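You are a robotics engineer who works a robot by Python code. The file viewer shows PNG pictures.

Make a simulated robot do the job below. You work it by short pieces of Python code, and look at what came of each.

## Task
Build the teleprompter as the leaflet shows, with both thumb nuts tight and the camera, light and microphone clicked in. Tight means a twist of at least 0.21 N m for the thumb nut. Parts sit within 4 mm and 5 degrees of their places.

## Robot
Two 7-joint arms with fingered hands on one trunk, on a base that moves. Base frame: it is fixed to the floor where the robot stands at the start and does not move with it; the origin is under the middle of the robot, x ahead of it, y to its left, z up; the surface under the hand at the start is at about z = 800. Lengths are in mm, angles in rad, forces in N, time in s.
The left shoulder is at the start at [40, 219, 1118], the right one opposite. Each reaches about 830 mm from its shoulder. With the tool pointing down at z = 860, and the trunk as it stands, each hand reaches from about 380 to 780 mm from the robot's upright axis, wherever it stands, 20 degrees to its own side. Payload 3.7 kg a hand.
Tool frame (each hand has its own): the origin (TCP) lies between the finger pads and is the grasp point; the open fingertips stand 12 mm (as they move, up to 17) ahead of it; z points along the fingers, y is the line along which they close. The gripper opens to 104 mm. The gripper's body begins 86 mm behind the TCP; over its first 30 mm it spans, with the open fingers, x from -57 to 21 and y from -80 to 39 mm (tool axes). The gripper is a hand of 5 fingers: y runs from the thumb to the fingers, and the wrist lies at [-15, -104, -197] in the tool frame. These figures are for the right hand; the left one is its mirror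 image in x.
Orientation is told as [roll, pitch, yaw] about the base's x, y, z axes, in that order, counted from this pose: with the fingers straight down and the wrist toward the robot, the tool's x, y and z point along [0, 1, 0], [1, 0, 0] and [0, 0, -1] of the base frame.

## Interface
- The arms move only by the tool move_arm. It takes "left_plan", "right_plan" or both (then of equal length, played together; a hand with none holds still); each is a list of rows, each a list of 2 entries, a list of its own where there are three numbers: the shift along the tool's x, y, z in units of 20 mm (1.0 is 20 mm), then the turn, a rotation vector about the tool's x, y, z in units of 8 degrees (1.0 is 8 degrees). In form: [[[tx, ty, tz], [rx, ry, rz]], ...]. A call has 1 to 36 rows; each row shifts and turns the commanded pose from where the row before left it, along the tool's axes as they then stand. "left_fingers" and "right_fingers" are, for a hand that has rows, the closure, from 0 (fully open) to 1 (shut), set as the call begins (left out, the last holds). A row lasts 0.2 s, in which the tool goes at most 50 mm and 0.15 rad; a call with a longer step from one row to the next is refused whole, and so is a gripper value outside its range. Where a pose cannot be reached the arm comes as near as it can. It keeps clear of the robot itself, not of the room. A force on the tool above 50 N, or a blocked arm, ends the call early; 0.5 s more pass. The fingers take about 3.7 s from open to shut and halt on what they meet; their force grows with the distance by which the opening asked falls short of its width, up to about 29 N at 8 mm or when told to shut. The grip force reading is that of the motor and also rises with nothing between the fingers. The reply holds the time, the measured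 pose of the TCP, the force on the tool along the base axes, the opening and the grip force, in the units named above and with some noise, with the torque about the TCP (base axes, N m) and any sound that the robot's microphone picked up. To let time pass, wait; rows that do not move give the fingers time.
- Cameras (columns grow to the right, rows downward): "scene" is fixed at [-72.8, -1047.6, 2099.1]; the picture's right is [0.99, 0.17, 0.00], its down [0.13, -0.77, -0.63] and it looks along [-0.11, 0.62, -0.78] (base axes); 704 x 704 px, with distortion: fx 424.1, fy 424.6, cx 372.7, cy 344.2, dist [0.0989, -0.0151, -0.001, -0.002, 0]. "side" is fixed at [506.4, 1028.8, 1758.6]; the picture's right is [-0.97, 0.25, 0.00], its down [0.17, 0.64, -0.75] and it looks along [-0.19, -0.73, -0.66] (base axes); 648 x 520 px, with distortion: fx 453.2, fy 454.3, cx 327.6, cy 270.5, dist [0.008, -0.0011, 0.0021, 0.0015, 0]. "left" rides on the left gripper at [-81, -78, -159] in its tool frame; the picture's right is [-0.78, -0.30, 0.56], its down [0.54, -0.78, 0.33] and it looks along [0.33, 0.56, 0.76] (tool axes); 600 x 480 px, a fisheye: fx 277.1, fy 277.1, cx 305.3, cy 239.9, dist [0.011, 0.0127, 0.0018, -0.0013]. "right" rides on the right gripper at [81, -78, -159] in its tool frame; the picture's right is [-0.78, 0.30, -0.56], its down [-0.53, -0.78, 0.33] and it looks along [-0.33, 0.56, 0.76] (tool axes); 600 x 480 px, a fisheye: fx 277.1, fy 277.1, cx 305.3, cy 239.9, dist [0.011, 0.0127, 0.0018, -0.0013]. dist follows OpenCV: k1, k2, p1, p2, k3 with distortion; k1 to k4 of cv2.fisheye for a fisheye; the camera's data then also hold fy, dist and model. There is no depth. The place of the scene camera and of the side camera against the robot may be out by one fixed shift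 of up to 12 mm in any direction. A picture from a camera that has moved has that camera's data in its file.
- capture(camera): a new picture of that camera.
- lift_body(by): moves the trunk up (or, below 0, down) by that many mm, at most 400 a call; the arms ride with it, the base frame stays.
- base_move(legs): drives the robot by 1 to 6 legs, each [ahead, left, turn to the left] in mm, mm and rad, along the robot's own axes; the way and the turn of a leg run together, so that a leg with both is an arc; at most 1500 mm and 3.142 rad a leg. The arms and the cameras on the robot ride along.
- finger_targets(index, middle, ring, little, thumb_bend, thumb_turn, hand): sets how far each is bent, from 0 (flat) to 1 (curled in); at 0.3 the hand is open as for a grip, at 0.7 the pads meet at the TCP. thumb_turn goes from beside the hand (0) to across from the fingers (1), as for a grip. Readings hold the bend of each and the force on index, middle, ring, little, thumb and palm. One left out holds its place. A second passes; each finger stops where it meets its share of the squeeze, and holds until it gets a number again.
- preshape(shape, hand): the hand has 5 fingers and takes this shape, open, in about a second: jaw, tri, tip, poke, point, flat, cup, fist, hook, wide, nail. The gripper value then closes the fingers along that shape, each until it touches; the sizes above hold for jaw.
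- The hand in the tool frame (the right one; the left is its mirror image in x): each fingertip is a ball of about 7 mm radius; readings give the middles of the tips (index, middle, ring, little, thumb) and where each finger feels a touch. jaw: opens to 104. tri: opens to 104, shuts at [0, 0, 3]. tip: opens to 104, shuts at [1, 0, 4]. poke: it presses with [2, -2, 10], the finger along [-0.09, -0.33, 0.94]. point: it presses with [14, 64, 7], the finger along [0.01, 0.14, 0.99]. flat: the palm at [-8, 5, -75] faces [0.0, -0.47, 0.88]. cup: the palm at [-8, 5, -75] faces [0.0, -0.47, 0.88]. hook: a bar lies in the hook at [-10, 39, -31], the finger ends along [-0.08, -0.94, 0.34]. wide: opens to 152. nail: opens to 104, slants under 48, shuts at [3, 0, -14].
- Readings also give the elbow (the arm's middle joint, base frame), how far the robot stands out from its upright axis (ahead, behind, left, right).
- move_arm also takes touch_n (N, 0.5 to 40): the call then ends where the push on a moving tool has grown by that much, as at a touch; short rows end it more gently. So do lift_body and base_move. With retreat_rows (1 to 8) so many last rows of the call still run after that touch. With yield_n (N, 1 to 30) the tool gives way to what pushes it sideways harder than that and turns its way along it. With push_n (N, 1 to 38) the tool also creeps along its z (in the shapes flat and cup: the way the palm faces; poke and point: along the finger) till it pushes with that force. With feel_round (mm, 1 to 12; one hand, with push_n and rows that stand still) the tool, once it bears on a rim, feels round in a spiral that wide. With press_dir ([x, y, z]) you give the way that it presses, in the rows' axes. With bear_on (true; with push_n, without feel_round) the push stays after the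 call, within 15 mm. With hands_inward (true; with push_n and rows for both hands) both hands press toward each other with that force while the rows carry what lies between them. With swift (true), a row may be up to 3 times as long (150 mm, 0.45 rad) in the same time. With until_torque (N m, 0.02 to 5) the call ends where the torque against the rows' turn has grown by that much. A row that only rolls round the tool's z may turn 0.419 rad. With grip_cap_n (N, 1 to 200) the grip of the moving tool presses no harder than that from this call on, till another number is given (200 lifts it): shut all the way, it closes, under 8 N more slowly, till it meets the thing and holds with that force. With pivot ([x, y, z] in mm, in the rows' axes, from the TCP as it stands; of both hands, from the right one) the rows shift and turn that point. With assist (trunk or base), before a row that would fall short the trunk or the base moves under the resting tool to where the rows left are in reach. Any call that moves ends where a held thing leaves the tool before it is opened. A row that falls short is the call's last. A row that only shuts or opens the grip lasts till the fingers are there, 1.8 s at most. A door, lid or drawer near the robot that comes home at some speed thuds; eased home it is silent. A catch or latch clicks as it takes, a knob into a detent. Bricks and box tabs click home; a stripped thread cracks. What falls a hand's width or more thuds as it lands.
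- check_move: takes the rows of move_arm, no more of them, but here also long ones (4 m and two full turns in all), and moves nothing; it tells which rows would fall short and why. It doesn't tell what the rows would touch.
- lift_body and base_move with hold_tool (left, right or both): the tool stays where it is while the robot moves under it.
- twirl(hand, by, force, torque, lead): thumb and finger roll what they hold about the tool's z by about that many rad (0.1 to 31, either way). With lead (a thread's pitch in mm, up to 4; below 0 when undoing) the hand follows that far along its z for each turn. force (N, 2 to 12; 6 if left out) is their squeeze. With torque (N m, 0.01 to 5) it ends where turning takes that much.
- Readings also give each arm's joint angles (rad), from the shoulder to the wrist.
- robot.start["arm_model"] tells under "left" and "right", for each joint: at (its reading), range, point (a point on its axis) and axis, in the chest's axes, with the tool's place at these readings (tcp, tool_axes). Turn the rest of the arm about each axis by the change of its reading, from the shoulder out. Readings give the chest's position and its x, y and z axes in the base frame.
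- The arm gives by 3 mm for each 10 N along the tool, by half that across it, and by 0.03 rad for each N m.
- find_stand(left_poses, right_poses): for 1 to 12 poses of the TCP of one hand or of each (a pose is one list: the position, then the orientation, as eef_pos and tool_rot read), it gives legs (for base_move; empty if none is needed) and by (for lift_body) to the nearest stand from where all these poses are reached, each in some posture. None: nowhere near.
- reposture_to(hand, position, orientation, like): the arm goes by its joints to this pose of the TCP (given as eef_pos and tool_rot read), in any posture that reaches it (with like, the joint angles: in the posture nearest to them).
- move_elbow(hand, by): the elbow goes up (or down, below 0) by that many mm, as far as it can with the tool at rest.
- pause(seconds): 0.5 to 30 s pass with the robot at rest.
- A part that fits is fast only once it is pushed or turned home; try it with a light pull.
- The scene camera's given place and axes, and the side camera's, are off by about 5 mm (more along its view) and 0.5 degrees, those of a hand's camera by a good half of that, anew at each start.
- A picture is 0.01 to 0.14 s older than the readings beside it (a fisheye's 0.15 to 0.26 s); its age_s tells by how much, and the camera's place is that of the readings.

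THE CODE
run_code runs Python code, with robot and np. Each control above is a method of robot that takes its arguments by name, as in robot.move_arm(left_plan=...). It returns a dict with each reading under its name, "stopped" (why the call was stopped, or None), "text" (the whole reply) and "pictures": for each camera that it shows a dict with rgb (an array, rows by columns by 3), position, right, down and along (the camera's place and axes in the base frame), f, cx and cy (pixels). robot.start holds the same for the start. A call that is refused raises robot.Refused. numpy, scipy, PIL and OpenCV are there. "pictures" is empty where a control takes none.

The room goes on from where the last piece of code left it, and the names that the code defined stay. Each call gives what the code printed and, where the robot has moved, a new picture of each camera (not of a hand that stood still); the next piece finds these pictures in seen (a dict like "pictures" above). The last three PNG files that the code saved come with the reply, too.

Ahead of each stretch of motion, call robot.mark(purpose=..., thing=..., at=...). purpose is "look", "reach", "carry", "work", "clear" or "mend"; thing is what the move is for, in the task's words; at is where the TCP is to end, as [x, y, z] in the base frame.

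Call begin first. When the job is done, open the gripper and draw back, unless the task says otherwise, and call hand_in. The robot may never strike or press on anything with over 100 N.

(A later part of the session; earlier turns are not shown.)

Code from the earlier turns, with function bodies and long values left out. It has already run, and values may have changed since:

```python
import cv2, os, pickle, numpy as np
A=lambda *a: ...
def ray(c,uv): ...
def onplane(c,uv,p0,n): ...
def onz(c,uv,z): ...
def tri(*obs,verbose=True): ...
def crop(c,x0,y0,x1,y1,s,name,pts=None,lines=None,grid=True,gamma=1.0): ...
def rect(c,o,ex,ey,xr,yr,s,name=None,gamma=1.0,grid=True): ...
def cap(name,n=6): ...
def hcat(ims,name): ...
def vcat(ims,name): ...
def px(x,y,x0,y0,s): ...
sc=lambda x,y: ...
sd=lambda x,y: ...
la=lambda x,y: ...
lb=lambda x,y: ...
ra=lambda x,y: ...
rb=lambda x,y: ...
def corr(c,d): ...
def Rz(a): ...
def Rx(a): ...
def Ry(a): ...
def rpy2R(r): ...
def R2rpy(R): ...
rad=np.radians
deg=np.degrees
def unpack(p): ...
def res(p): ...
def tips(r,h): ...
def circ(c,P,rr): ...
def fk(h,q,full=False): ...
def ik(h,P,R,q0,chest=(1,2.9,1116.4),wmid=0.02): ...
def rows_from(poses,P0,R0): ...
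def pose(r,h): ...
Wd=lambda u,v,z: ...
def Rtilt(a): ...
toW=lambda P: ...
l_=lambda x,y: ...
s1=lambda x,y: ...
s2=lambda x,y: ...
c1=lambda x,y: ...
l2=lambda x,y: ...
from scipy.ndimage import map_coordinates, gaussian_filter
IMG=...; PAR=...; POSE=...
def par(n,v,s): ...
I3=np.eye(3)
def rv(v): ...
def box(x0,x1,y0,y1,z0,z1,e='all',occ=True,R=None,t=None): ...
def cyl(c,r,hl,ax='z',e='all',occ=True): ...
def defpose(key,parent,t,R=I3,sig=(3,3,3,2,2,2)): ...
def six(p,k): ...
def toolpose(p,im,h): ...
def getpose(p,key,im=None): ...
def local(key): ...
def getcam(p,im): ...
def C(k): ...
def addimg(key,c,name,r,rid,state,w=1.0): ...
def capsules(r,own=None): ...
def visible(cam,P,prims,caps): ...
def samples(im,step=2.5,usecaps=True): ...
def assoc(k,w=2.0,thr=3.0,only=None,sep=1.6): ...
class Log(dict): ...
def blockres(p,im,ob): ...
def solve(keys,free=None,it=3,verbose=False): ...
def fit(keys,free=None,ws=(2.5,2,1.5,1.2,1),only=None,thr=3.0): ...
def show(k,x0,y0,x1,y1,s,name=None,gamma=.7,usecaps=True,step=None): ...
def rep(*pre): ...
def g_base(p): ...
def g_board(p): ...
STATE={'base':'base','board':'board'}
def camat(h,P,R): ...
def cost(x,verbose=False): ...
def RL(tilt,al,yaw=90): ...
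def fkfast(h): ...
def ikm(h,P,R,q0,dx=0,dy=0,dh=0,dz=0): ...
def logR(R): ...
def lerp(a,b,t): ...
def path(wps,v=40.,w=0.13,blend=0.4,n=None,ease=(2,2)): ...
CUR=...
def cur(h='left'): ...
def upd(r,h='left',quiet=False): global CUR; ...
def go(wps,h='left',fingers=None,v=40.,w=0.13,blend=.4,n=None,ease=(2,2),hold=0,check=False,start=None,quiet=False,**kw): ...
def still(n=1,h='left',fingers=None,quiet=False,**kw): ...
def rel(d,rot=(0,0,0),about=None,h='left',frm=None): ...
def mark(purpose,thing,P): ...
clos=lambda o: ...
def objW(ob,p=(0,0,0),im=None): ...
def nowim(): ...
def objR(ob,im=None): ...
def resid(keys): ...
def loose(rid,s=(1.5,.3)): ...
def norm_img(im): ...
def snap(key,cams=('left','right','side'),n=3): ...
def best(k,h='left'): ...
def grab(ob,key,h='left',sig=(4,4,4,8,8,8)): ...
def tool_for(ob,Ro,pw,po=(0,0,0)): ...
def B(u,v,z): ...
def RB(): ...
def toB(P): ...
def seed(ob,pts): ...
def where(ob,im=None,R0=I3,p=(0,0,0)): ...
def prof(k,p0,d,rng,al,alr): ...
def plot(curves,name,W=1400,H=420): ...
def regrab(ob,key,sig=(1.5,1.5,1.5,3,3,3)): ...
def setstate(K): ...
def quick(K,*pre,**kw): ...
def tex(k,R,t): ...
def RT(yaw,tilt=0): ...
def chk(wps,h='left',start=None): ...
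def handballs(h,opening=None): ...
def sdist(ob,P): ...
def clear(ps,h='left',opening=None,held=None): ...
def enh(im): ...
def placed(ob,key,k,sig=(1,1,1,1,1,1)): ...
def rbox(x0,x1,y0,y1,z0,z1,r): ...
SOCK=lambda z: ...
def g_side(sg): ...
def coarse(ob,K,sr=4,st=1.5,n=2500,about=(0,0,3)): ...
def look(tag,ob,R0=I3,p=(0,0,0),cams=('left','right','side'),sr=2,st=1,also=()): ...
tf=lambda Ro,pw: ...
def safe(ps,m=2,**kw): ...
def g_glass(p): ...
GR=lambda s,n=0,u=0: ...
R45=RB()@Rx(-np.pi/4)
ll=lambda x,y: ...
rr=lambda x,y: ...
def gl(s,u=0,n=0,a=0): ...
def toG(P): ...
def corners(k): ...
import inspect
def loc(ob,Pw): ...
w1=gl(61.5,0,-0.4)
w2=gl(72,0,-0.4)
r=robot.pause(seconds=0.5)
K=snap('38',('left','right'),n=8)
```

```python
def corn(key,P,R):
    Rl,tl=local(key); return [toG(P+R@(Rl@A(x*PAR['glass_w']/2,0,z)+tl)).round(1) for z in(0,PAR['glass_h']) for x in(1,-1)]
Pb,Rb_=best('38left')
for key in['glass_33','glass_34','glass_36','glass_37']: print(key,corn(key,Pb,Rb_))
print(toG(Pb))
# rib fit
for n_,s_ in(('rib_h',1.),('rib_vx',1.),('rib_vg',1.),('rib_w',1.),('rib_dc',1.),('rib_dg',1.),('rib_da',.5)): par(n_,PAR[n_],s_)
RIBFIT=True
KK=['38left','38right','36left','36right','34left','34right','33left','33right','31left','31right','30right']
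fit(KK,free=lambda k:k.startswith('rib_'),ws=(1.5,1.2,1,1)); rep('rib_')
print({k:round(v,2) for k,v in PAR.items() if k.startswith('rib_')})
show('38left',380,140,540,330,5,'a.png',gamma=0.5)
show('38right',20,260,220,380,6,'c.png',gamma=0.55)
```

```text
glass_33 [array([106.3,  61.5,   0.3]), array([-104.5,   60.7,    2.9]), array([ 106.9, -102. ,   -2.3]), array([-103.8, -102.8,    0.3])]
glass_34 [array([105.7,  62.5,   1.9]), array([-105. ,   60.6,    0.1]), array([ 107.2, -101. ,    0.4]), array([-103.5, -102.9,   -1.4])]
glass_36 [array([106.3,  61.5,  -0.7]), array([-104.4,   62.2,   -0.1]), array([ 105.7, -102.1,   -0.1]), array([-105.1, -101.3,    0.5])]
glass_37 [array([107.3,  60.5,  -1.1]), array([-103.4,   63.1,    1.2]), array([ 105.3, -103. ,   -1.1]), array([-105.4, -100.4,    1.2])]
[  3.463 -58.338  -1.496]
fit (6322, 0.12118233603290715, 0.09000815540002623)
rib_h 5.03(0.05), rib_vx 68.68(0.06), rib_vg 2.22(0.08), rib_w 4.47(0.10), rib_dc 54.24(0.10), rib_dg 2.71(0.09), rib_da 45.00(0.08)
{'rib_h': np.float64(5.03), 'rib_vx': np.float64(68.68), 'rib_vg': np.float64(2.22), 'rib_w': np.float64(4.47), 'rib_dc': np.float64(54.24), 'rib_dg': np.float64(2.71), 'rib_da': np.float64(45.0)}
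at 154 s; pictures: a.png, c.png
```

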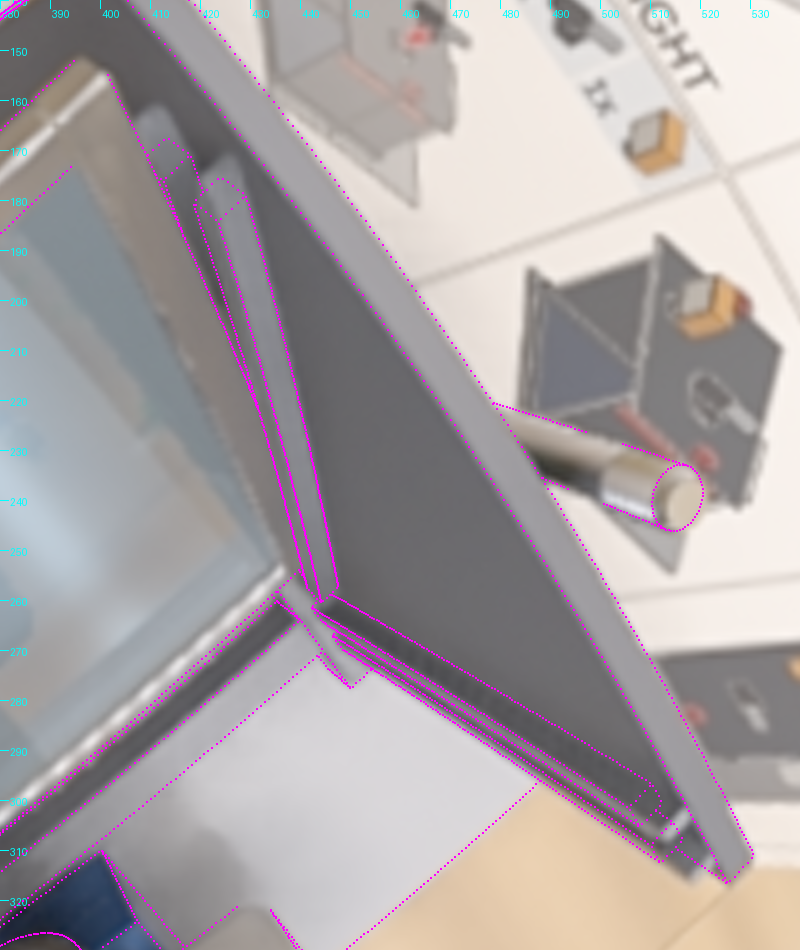

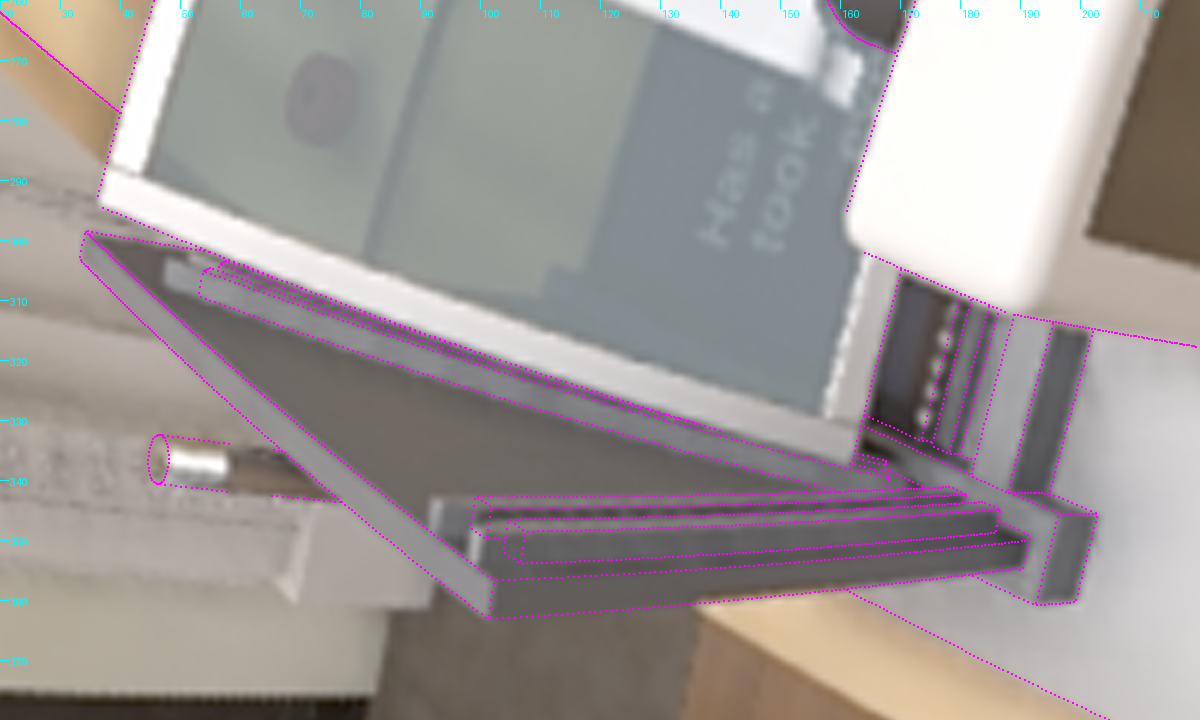

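```python
def glk(key,*a):
    old=STATE['glass']; STATE['glass']=key; p=gl(*a); STATE['glass']=old; return p
w1=lerp(glk('glass_36',47,-0.3,-1.2),glk('glass_37',47,-0.3,-1.2),0.6)
print(corn('glass_36',*w1),'\n',corn('glass_37',*w1),'\n',corn('glass_34',*w1))
mark('mend','glass',w1[0])
r=go([w1],v=3.0,w=0.01,ease=(1,1),start=best('38left'),hold=2)
K=look('39','glass',sr=0.7,st=0.7); corners('39left')
print(CUR['left_mean force'],CUR['left_ft_torque'])
show('39left',150,100,550,480,2.5,'a.png',gamma=0.55); show('39right',0,250,220,380,5,'b.png',gamma=0.55)
```

```text
[array([104.5,  47.6,  -0.9]), array([-106.3,   46.5,   -2. ]), array([ 105.3, -116. ,   -0.6]), array([-105.4, -117. ,   -1.7])] 
 [array([105.5,  46.6,  -1.4]), array([-105.3,   47.3,   -0.7]), array([ 104.9, -116.9,   -1.6]), array([-105.8, -116.2,   -0.9])] 
 [array([103.8,  48.6,   1.6]), array([-106.8,   44.8,   -1.8]), array([ 106.8, -114.9,   -0.1]), array([-103.9, -118.6,   -3.5])]
left t 156.1 W [  3.3  59.7 937.9] rot [-0.2, 0.757, 1.399] F [-0.7 -2.5 -0.4] T [0.04 0.07 0.06] open 0.0 grip 28.7 ff [20.8, 3.7, 2.5, 0.0, 27.3, 0.0] 
   q [1.553, 0.663, -1.747, 1.901, 1.398, -1.232, 2.796] chest [2.2, -2.1, 1208.8] stop None
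    ['left_mean force: [0.0, -0.96, -0.65]', 'left_touch: [[-7.1, 0.9, 3.0], [10.1, -0.6, 3.4], [27.6, -3.8, 0.0], -, [0.6, -4.2, 2.4]]', 'right_mean force: [-0.02, -0.16, -0.21]', "left joints allow a turn about the tool's z of: [6.283, -1.396]"]
fit (2680, 0.2317236903399354, 0.038190335475875824)
coarse [-1.2  0.3  0.1 -0.3 -1.4  1.1] 214 226
fit (3129, 0.22544599934346832, 0.008646049835234688)
39left base 485 0.15, board 188 0.12, back 71 0.09, green 202 0.51, red 191 0.66, glass 209 0.17, lid 9 0.05, ris 29 0.17, nut1 65 0.10, nut2 39 0.17, li 57 0.12, mic 82 0.21, kam 193 0.37
39right base 283 0.16, board 31 0.12, back 19 0.06, green 245 0.63, red 138 0.59, glass 146 0.15, lid 62 0.11, ris 127 0.24, nut2 1 0.11, kam 170 0.14
39side base 143 0.19, board 189 0.14, back 45 0.08, green 47 0.24, red 15 0.36, glass 87 0.41, lid 167 0.10, ris 1 0.91, nut1 33 0.12, nut2 32 0.12, li 34 0.16, mic 20 0.30, kam 24 0.23
glass_39.x 2.68(0.30), glass_39.y 0.49(0.17), glass_39.z 0.25(0.13), glass_39.rx -0.34(0.08), glass_39.ry 0.87(0.09), glass_39.rz -1.11(0.10)
n39l.x 0.02(0.05), n39l.y 0.40(0.06), n39l.z -0.29(0.07), n39l.rx 0.06(0.02), n39l.ry 0.03(0.03), n39l.rz 0.01(0.01)
n39r.x 0.01(0.08), n39r.y -0.25(0.08), n39r.z -0.11(0.14), n39r.rx -0.01(0.02), n39r.ry 0.03(0.03), n39r.rz 0.02(0.02)
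glass at B [  0.89 -23.95  41.58] rot [-44.6   -0.77   0.23]
glass corners (u,s,n): [array([106.2,  45.4,  -2.2]), array([-104.5,   48.3,   -2.6]), array([ 104. , -118.1,   -1.1]), array([-106.7, -115.2,   -1.4])]
[0.0, -0.96, -0.65] [0.03, 0.07, 0.06]
at 156 s; pictures: scene, left, side, a.png, b.png
```

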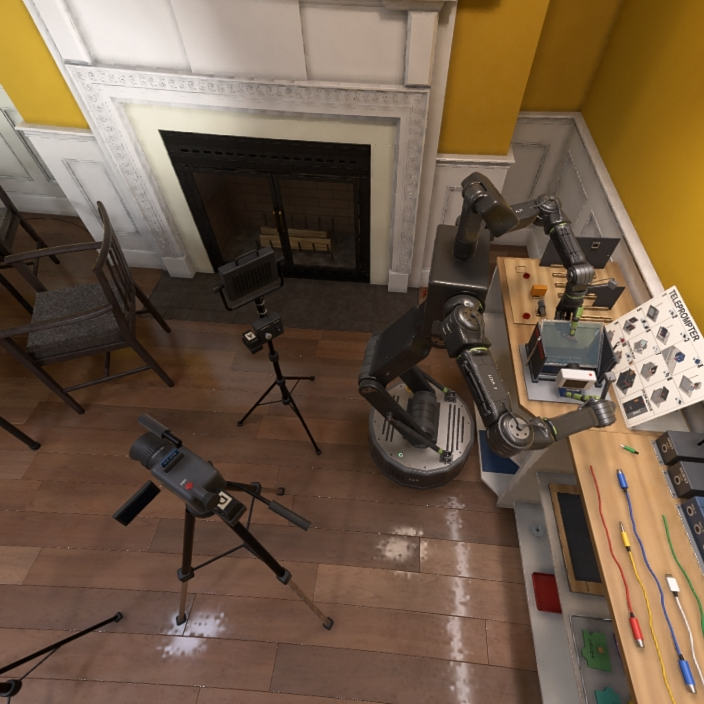

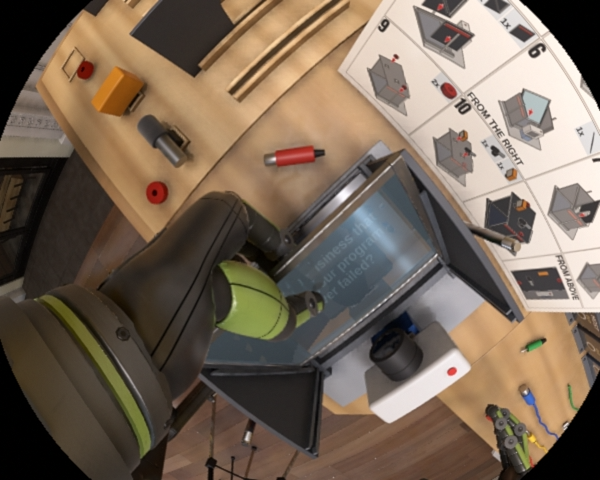

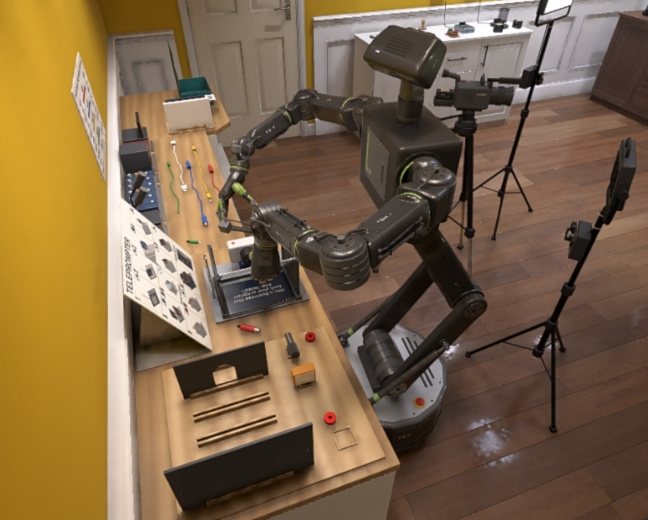

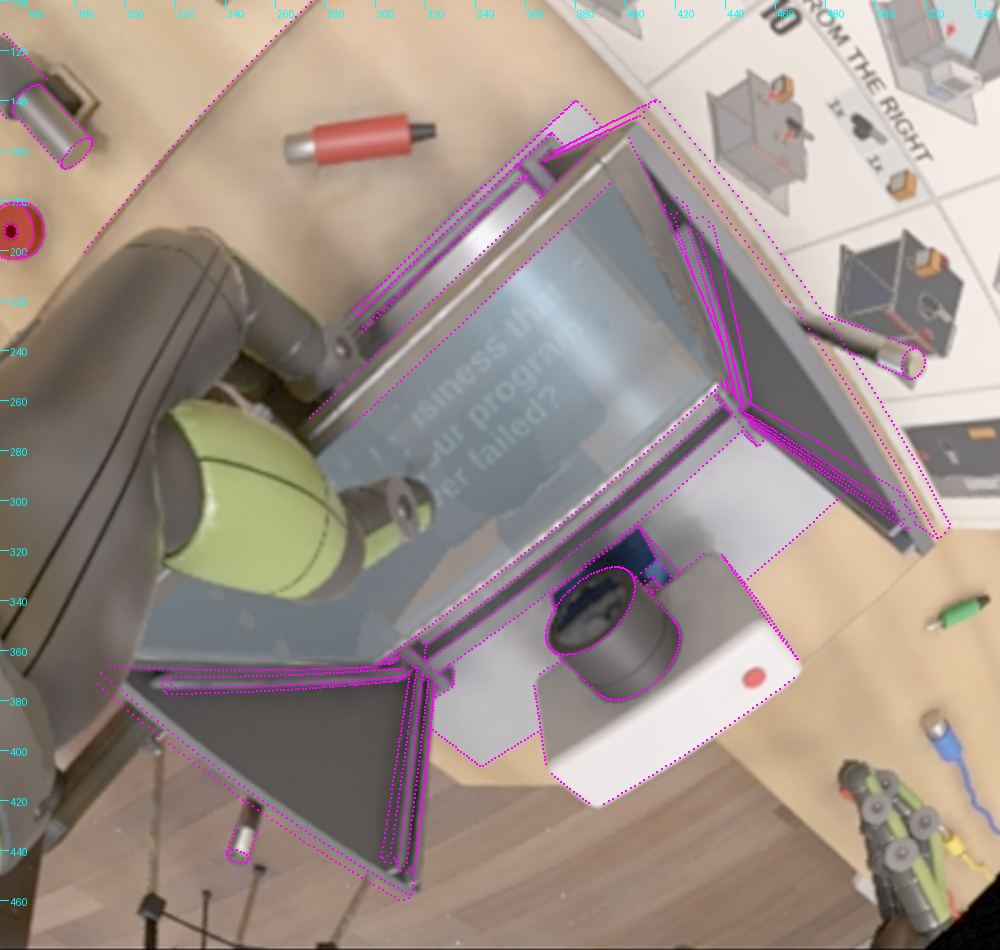

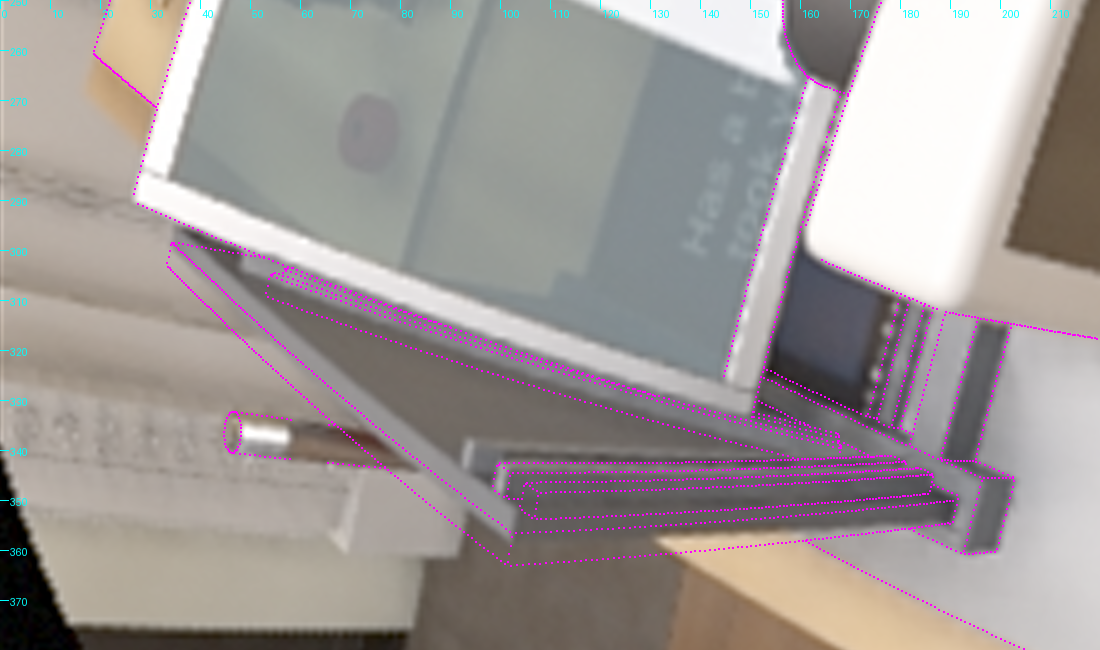

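```python
STATE['green']='green3'; STATE['red']='red3'
regrab('green','green5',(1,1,1,2,2,2)); regrab('red','red5',(1,1,1,2,2,2))
K=snap('40',('left','right','side'),n=5)
quick(K,'green5','red5','glass_39',ws=(2.5,2,1.5,1,1))
def panels(k):
    for ob in('green','red'): print(ob,[toB(objW(ob,(x*PAR['side_w']/2,0,z),IMG[k])).round(1) for z in(0,PAR['side_h']) for x in(-1,1)])
panels('40left'); corners('40left')
show('40left',150,100,550,480,2.5,'a.png',gamma=0.55); show('40right',0,80,300,400,3.3,'b.png',gamma=0.55)
```

```text
fit (3620, 0.16072062647767893, 0.0503514332249192)
40left base 510 0.16, board 187 0.11, back 71 0.06, green 419 0.14, red 274 0.35, glass 206 0.12, lid 9 0.06, ris 29 0.19, nut1 65 0.09, nut2 39 0.18, li 57 0.11, mic 83 0.22, kam 197 0.38
40right base 296 0.16, board 31 0.16, back 21 0.08, green 386 0.11, red 134 0.30, glass 143 0.14, lid 62 0.12, ris 127 0.25, nut2 1 0.12, kam 170 0.16
40side base 185 0.20, board 189 0.13, back 45 0.08, green 8 0.31, red 25 0.41, glass 70 0.45, lid 168 0.11, ris 1 0.89, nut1 33 0.12, nut2 32 0.12, li 34 0.16, mic 20 0.30, kam 24 0.23
green5.x -0.37(0.20), green5.y -0.19(0.22), green5.z -0.06(0.18), green5.rx -0.08(0.11), green5.ry 0.33(0.09), green5.rz 0.05(0.07)
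red5.x -1.49(0.32), red5.y -0.47(0.27), red5.z -0.93(0.27), red5.rx 0.41(0.13), red5.ry 1.27(0.13), red5.rz -0.71(0.14)
glass_39.x 2.80(0.22), glass_39.y 0.52(0.16), glass_39.z 0.23(0.13), glass_39.rx -0.28(0.08), glass_39.ry 0.93(0.09), glass_39.rz -1.01(0.11)
n40l.x 0.08(0.05), n40l.y 0.40(0.06), n40l.z -0.31(0.07), n40l.rx 0.06(0.02), n40l.ry 0.05(0.03), n40l.rz 0.01(0.01)
n40r.x -0.03(0.08), n40r.y -0.24(0.08), n40r.z -0.09(0.14), n40r.rx -0.01(0.02), n40r.ry 0.03(0.03), n40r.rz 0.02(0.02)
green [array([108.7,  89.4,  -0.4]), array([108.7, -72. ,  -0.4]), array([109.5,  89.4, 144.1]), array([109.4, -72. , 144.1])]
red [array([-109.7,   89.5,   -0.2]), array([-111.4,  -71.9,   -1.8]), array([-106.2,   88. ,  144.3]), array([-107.9,  -73.3,  142.7])]
glass corners (u,s,n): [array([106.2,  45.5,  -2.1]), array([-104.5,   48.1,   -2.8]), array([ 104.2, -118. ,   -1.2]), array([-106.5, -115.4,   -1.8])]
at 156 s; pictures: a.png, b.png
```

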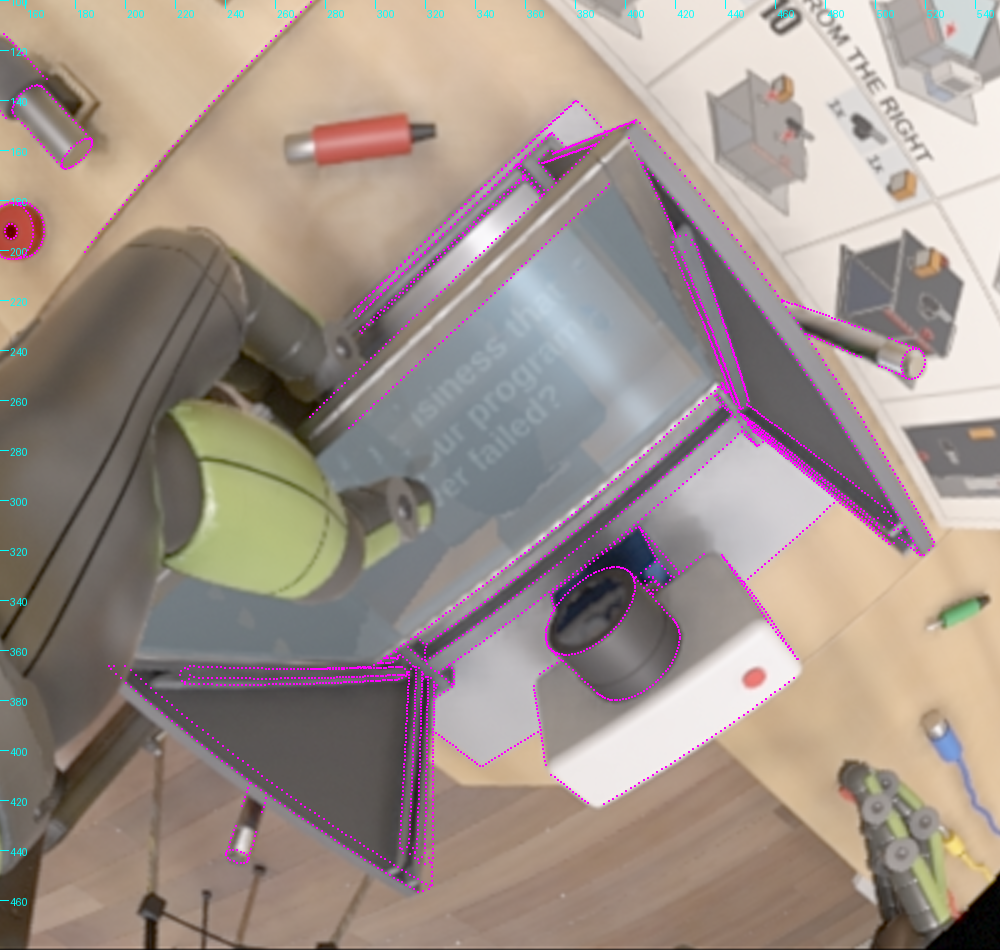

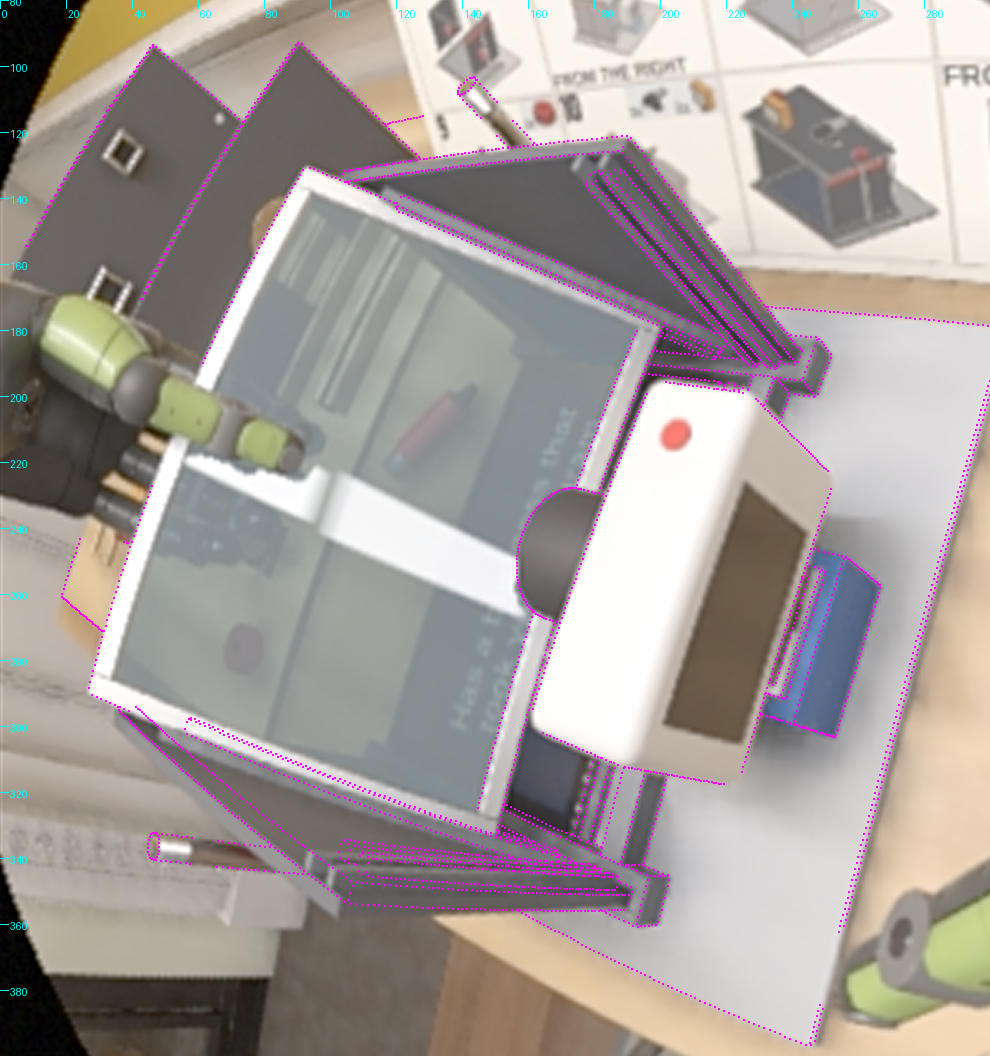

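```python
def leanfit(ob,K,key):
    sg=1 if ob=='green' else -1; R0,t0=local(ob+'3'); par0=POSE[ob+'3'][0]; res=[]
    for a in np.arange(0,3.6,.5):
        defpose(key,par0,t0,Ry(rad(a*sg))@R0,(.3,.5,.3,.2,.5,.15)); STATE[ob]=key; setstate(K)
        tot=0
        for k in K[:2]:
            im=IMG[k]; S_,s,eid,q,t=samples(im,step=3); sel=np.array([S_[e][0]==ob and S_[e][6] for e in eid])
            if sel.sum()<5: continue
            g=np.sqrt(np.maximum(im['g'],0))*16; gx=gaussian_filter(g,(1,1,0),order=(0,1,0)); gy=gaussian_filter(g,(1,1,0),order=(1,0,0))
            i=np.clip(np.round(q[sel]).astype(int),0,[g.shape[1]-1,g.shape[0]-1]); m=np.linalg.norm(-gx[i[:,1],i[:,0]]*t[sel,1:2]+gy[i[:,1],i[:,0]]*t[sel,0:1],axis=1); tot+=(m/(m+15)).mean()
        res.append((tot,a))
    a=max(res)[1]; print(ob,[round(x[0],2) for x in res],a)
    defpose(key,par0,t0,Ry(rad(a*sg))@R0,(.3,.5,.3,.2,.5,.15))
print(POSE['red3'][0])
leanfit('red',K,'red5'); leanfit('green',K,'green5')
quick(K,'green5','red5','glass_39',ws=(1.5,1,1))
panels('40left'); corners('40left')
show('40left',190,330,340,470,7,'a.png',gamma=0.55); show('40right',20,260,220,380,6,'b.png',gamma=0.55); crop(C('40right'),20,260,220,380,6,'c.png',gamma=0.7)
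```

```text
base
red [np.float64(0.71), np.float64(0.76), np.float64(0.85), np.float64(0.89), np.float64(0.83), np.float64(0.73), np.float64(0.67), np.float64(0.69)] 1.5
green [np.float64(1.06), np.float64(1.0), np.float64(0.82), np.float64(0.78), np.float64(0.78), np.float64(0.77), np.float64(0.74), np.float64(0.73)] 0.0
fit (3864, 0.14511745685934613, 0.026594199640713013)
40left base 509 0.15, board 186 0.11, back 71 0.08, green 418 0.14, red 409 0.15, glass 199 0.10, lid 9 0.04, ris 28 0.16, nut1 65 0.11, nut2 39 0.20, li 57 0.10, mic 83 0.21, kam 196 0.39
40right base 295 0.16, board 32 0.15, back 21 0.07, green 386 0.12, red 246 0.11, glass 150 0.13, lid 62 0.11, ris 129 0.27, nut2 1 0.12, kam 170 0.15
40side base 183 0.20, board 189 0.13, back 45 0.08, green 8 0.28, red 28 0.28, glass 67 0.46, lid 168 0.11, ris 1 0.89, nut1 33 0.12, nut2 32 0.12, li 34 0.16, mic 20 0.30, kam 24 0.23
green5.x -0.20(0.17), green5.y -0.09(0.19), green5.z -0.06(0.16), green5.rx -0.04(0.09), green5.ry 0.25(0.08), green5.rz 0.04(0.06)
red5.x 0.12(0.20), red5.y 0.12(0.18), red5.z -0.24(0.14), red5.rx -0.05(0.08), red5.ry -0.01(0.10), red5.rz -0.10(0.08)
glass_39.x 2.76(0.21), glass_39.y 0.57(0.17), glass_39.z 0.29(0.13), glass_39.rx -0.27(0.08), glass_39.ry 0.92(0.09), glass_39.rz -0.98(0.12)
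n40l.x 0.07(0.05), n40l.y 0.41(0.06), n40l.z -0.27(0.07), n40l.rx 0.05(0.02), n40l.ry 0.04(0.03), n40l.rz 0.01(0.01)
n40r.x 0.00(0.08), n40r.y -0.20(0.08), n40r.z -0.18(0.13), n40r.rx -0.01(0.02), n40r.ry 0.03(0.03), n40r.rz 0.02(0.02)
green [array([108.9,  89.5,  -0.4]), array([108.8, -71.9,  -0.4]), array([109.4,  89.4, 144.2]), array([109.4, -72. , 144.1])]
red [array([-109. ,   90.1,   -0.1]), array([-108.9,  -71.3,   -0.4]), array([-112.5,   89.8,  144.4]), array([-112.4,  -71.5,  144.1])]
glass corners (u,s,n): [array([106.2,  45.5,  -2.1]), array([-104.5,   48.2,   -2.8]), array([ 104.2, -118. ,   -1.2]), array([-106.6, -115.3,   -1.9])]
at 156 s; pictures: a.png, b.png, c.png
```

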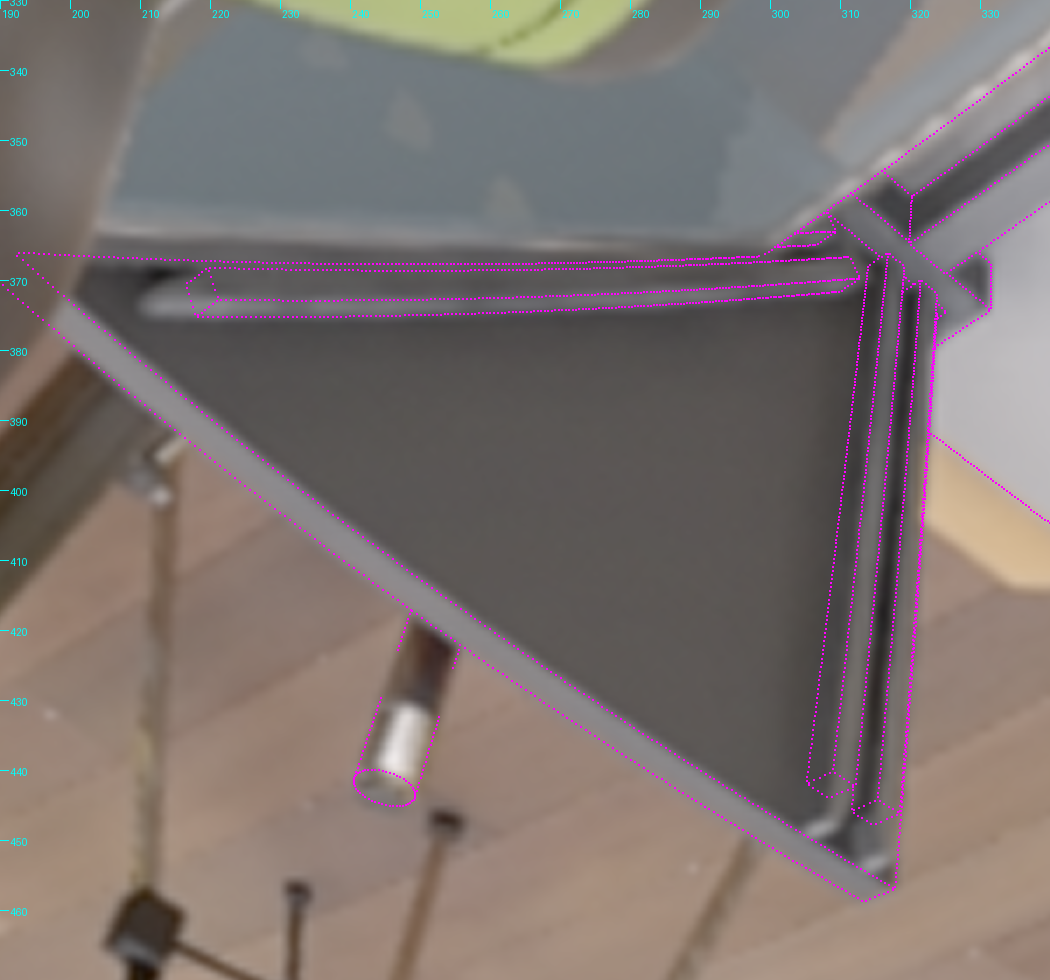

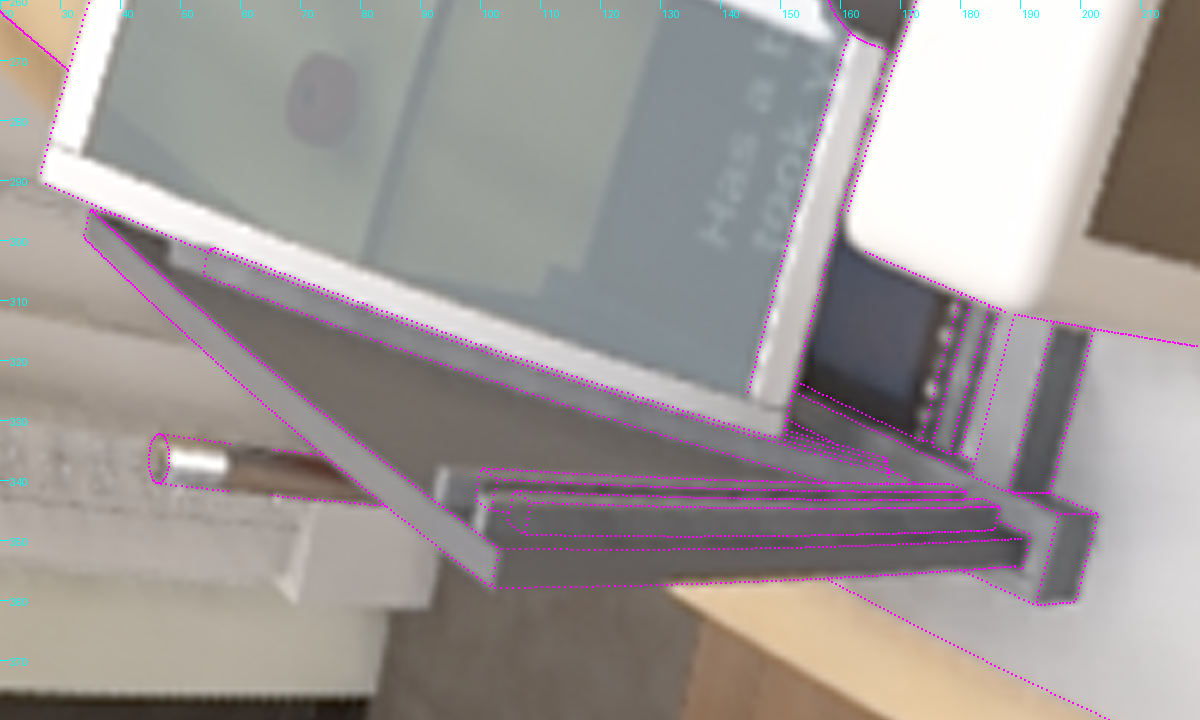

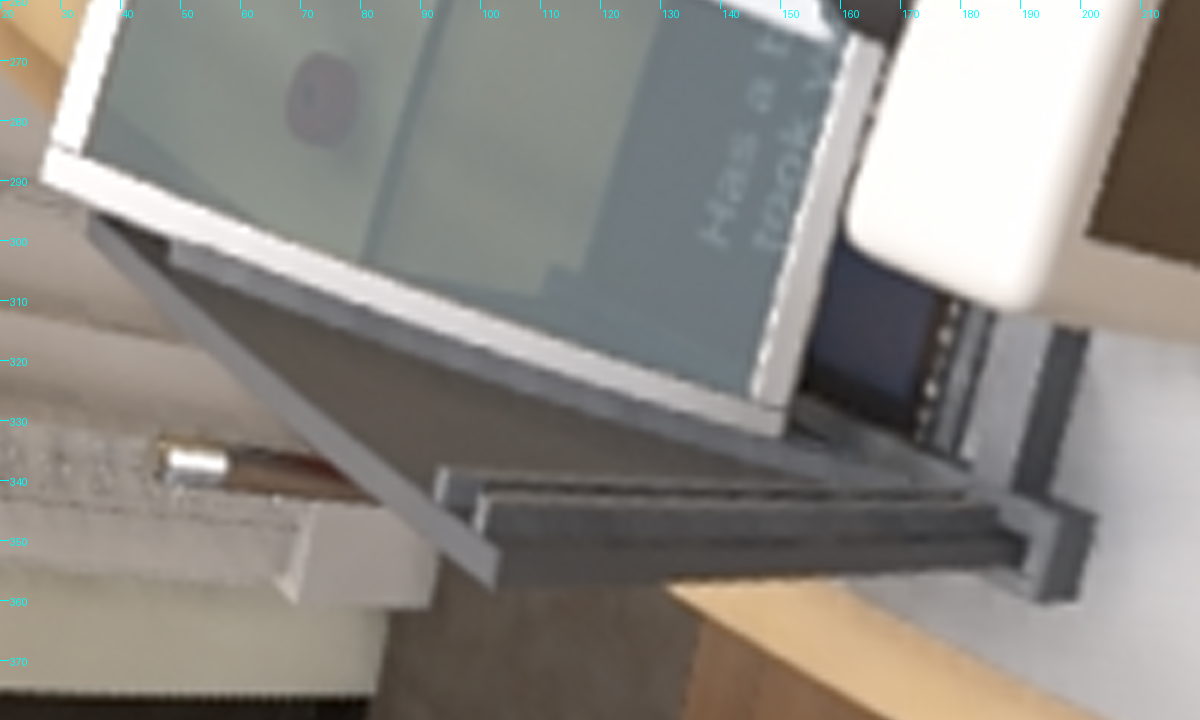

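```python
def gl2(s,u,n,tw):
    ax=(GR(1)-GR(0)); return tool_for('glass',rv(ax*rad(tw))@R45,GR(s,n,u))
for tw in(0.25,-0.25): print(tw,corn('glass_39',*gl2(52,0,-1.4,tw)))
tw=0.25 if corn('glass_39',*gl2(52,0,-1.4,0.25))[1][2]>-1.4 else -0.25
w1=gl2(51,0,-1.4,tw); w2=gl2(73,0,-1.4,tw)
mark('carry','glass',w2[0])
r=go([w1,w2],v=2.5,w=0.012,blend=0.3,ease=(1,1),start=best('40left'),touch_n=4)
r=robot.pause(seconds=0.5); upd(r,'left')
K=look('41','glass',sr=0.7,st=0.7)
leanfit('red',K,'red6'); leanfit('green',K,'green6'); quick(K,'green6','red6','glass_41',ws=(1.5,1,1))
panels('41left'); corners('41left')
print(CUR['left_mean force'],CUR['left_ft_torque'])
show('41left',150,100,550,480,2.5,'a.png',gamma=0.55); show('41right',0,80,300,400,3.3,'b.png',gamma=0.55)
```

```text
0.25 [array([105.4,  52. ,  -0.9]), array([-105.4,   52. ,   -1.9]), array([ 105.4, -111.5,   -0.9]), array([-105.4, -111.5,   -1.9])]
-0.25 [array([105.4,  52. ,  -1.9]), array([-105.4,   52. ,   -0.9]), array([ 105.4, -111.5,   -1.9]), array([-105.4, -111.5,   -0.9])]
left t 159.3 W [  3.2  43.6 919.3] rot [-0.183, 0.764, 1.408] F [0.6 0.1 0.5] T [0.05 0.08 0.04] open 0.0 grip 28.8 ff [20.6, 3.9, 2.6, 0.0, 27.7, 0.0] 
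   q [1.511, 0.606, -1.751, 1.85, 1.377, -1.213, 2.806] chest [2.2, -2.0, 1208.8] stop stopped in row 12 (left hand): the force on the tool changed by as much as was asked; the commanded pose now lies on the row's line, as far along as the tool got
    ['left_touch: [[-6.6, 1.9, 4.6], [10.3, -1.9, 3.4], [27.4, -3.5, -0.5], -, [0.9, -4.0, 3.3]]', "left joints allow a turn about the tool's z of: [6.283, -1.396]", "stopped in row 12 (left hand): the force on the tool changed by as much as was asked; the commanded pose now lies on the row's line, as far along as the tool got"]
left t 159.8 W [  3.2  43.6 919.3] rot [-0.183, 0.764, 1.406] F [ 0.6  0.1 -0.2] T [0.03 0.06 0.05] open 0.0 grip 29.1 ff [20.8, 4.0, 2.8, 0.0, 27.7, 0.0] 
   q [1.511, 0.606, -1.751, 1.85, 1.377, -1.213, 2.806] chest [2.2, -2.0, 1208.8] stop None
    ['left_mean force: [0.39, -0.11, 0.75]', 'left_touch: [[-7.0, 2.0, 4.2], [8.9, -0.2, 2.5], [27.0, -3.9, 0.1], -, [0.8, -4.2, 3.3]]', 'right_mean force: [-0.02, 0.08, -0.03]']
fit (2711, 0.24131337714661266, 0.05247214467686199)
coarse [-0.1  0.1  0.1 -0.1 -0.1  0.7] 141 151
fit (3128, 0.23468405225198596, 0.019949271931736606)
41left base 434 0.14, board 184 0.09, back 59 0.06, green 276 0.52, red 150 0.80, glass 222 0.17, ris 35 0.30, nut1 68 0.10, nut2 39 0.12, li 58 0.07, mic 82 0.19, kam 212 0.49
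41right base 272 0.18, board 45 0.09, back 21 0.06, green 389 0.58, red 75 0.61, glass 71 0.14, lid 60 0.15, ris 128 0.23, kam 181 0.18
41side base 182 0.19, board 190 0.14, back 45 0.08, red 14 0.63, glass 67 0.30, lid 169 0.11, ris 1 0.26, nut1 33 0.12, nut2 32 0.13, li 34 0.14, mic 20 0.28, kam 21 0.22
glass_41.x 0.71(0.24), glass_41.y 0.14(0.17), glass_41.z -0.59(0.14), glass_41.rx -0.39(0.08), glass_41.ry 0.20(0.09), glass_41.rz -0.40(0.11)
n41l.x -0.16(0.04), n41l.y 0.40(0.04), n41l.z -0.17(0.06), n41l.rx 0.11(0.01), n41l.ry 0.00(0.02), n41l.rz -0.03(0.01)
n41r.x -0.08(0.08), n41r.y -0.28(0.08), n41r.z 0.17(0.14), n41r.rx 0.01(0.02), n41r.ry 0.02(0.03), n41r.rz -0.01(0.02)
glass at B [ -0.72 -40.82  24.21] rot [-44.43   0.03  -0.15]
red [np.float64(0.88), np.float64(0.83), np.float64(0.69), np.float64(0.64), np.float64(0.66), np.float64(0.67), np.float64(0.66), np.float64(0.64)] 0.0
green [np.float64(1.04), np.float64(0.85), np.float64(0.79), np.float64(0.78), np.float64(0.77), np.float64(0.76), np.float64(0.74), np.float64(0.76)] 0.0
fit (3754, 0.14445551169046783, 0.018586419800245793)
41left base 444 0.17, board 184 0.09, back 59 0.05, green 449 0.11, red 412 0.16, glass 198 0.17, ris 34 0.27, nut1 68 0.11, nut2 39 0.09, li 58 0.09, mic 82 0.16, kam 226 0.43
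41right base 280 0.15, board 45 0.09, back 22 0.04, green 386 0.10, red 243 0.12, glass 67 0.14, lid 60 0.12, ris 129 0.20, kam 180 0.15
41side base 182 0.19, board 190 0.14, back 45 0.08, red 24 0.29, glass 65 0.40, lid 169 0.11, ris 1 0.26, nut1 33 0.12, nut2 32 0.13, li 34 0.14, mic 20 0.28, kam 21 0.22
green6.x -0.15(0.16), green6.y 0.23(0.15), green6.z -0.29(0.14), green6.rx -0.08(0.07), green6.ry -0.19(0.08), green6.rz -0.01(0.06)
red6.x 0.06(0.20), red6.y 0.03(0.17), red6.z -0.27(0.13), red6.rx -0.10(0.08), red6.ry 0.00(0.10), red6.rz -0.09(0.08)
glass_41.x 0.68(0.25), glass_41.y 0.14(0.19), glass_41.z -0.32(0.14), glass_41.rx -0.33(0.09), glass_41.ry 0.23(0.10), glass_41.rz -0.49(0.13)
n41l.x -0.31(0.04), n41l.y 0.65(0.05), n41l.z -0.14(0.06), n41l.rx 0.07(0.01), n41l.ry -0.03(0.03), n41l.rz -0.03(0.01)
n41r.x -0.11(0.08), n41r.y -0.07(0.07), n41r.z -0.15(0.13), n41r.rx 0.01(0.02), n41r.ry 0.01(0.03), n41r.rz -0.00(0.02)
green [array([109. ,  89.8,  -0.7]), array([108.8, -71.6,  -0.6]), array([108.4,  89.8, 143.9]), array([108.2, -71.5, 143.9])]
red [array([-109. ,   90. ,   -0.2]), array([-108.9,  -71.4,   -0.4]), array([-108.7,   89.8,  144.3]), array([-108.6,  -71.5,  144.1])]
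glass corners (u,s,n): [array([104.6,  71.3,  -2.7]), array([-106.1,   71. ,   -2.9]), array([104.9, -92.2,  -1.4]), array([-105.9,  -92.5,   -1.6])]
[0.39, -0.11, 0.75] [0.02, 0.06, 0.05]
at 160 s; pictures: scene, left, side, a.png, b.png
```

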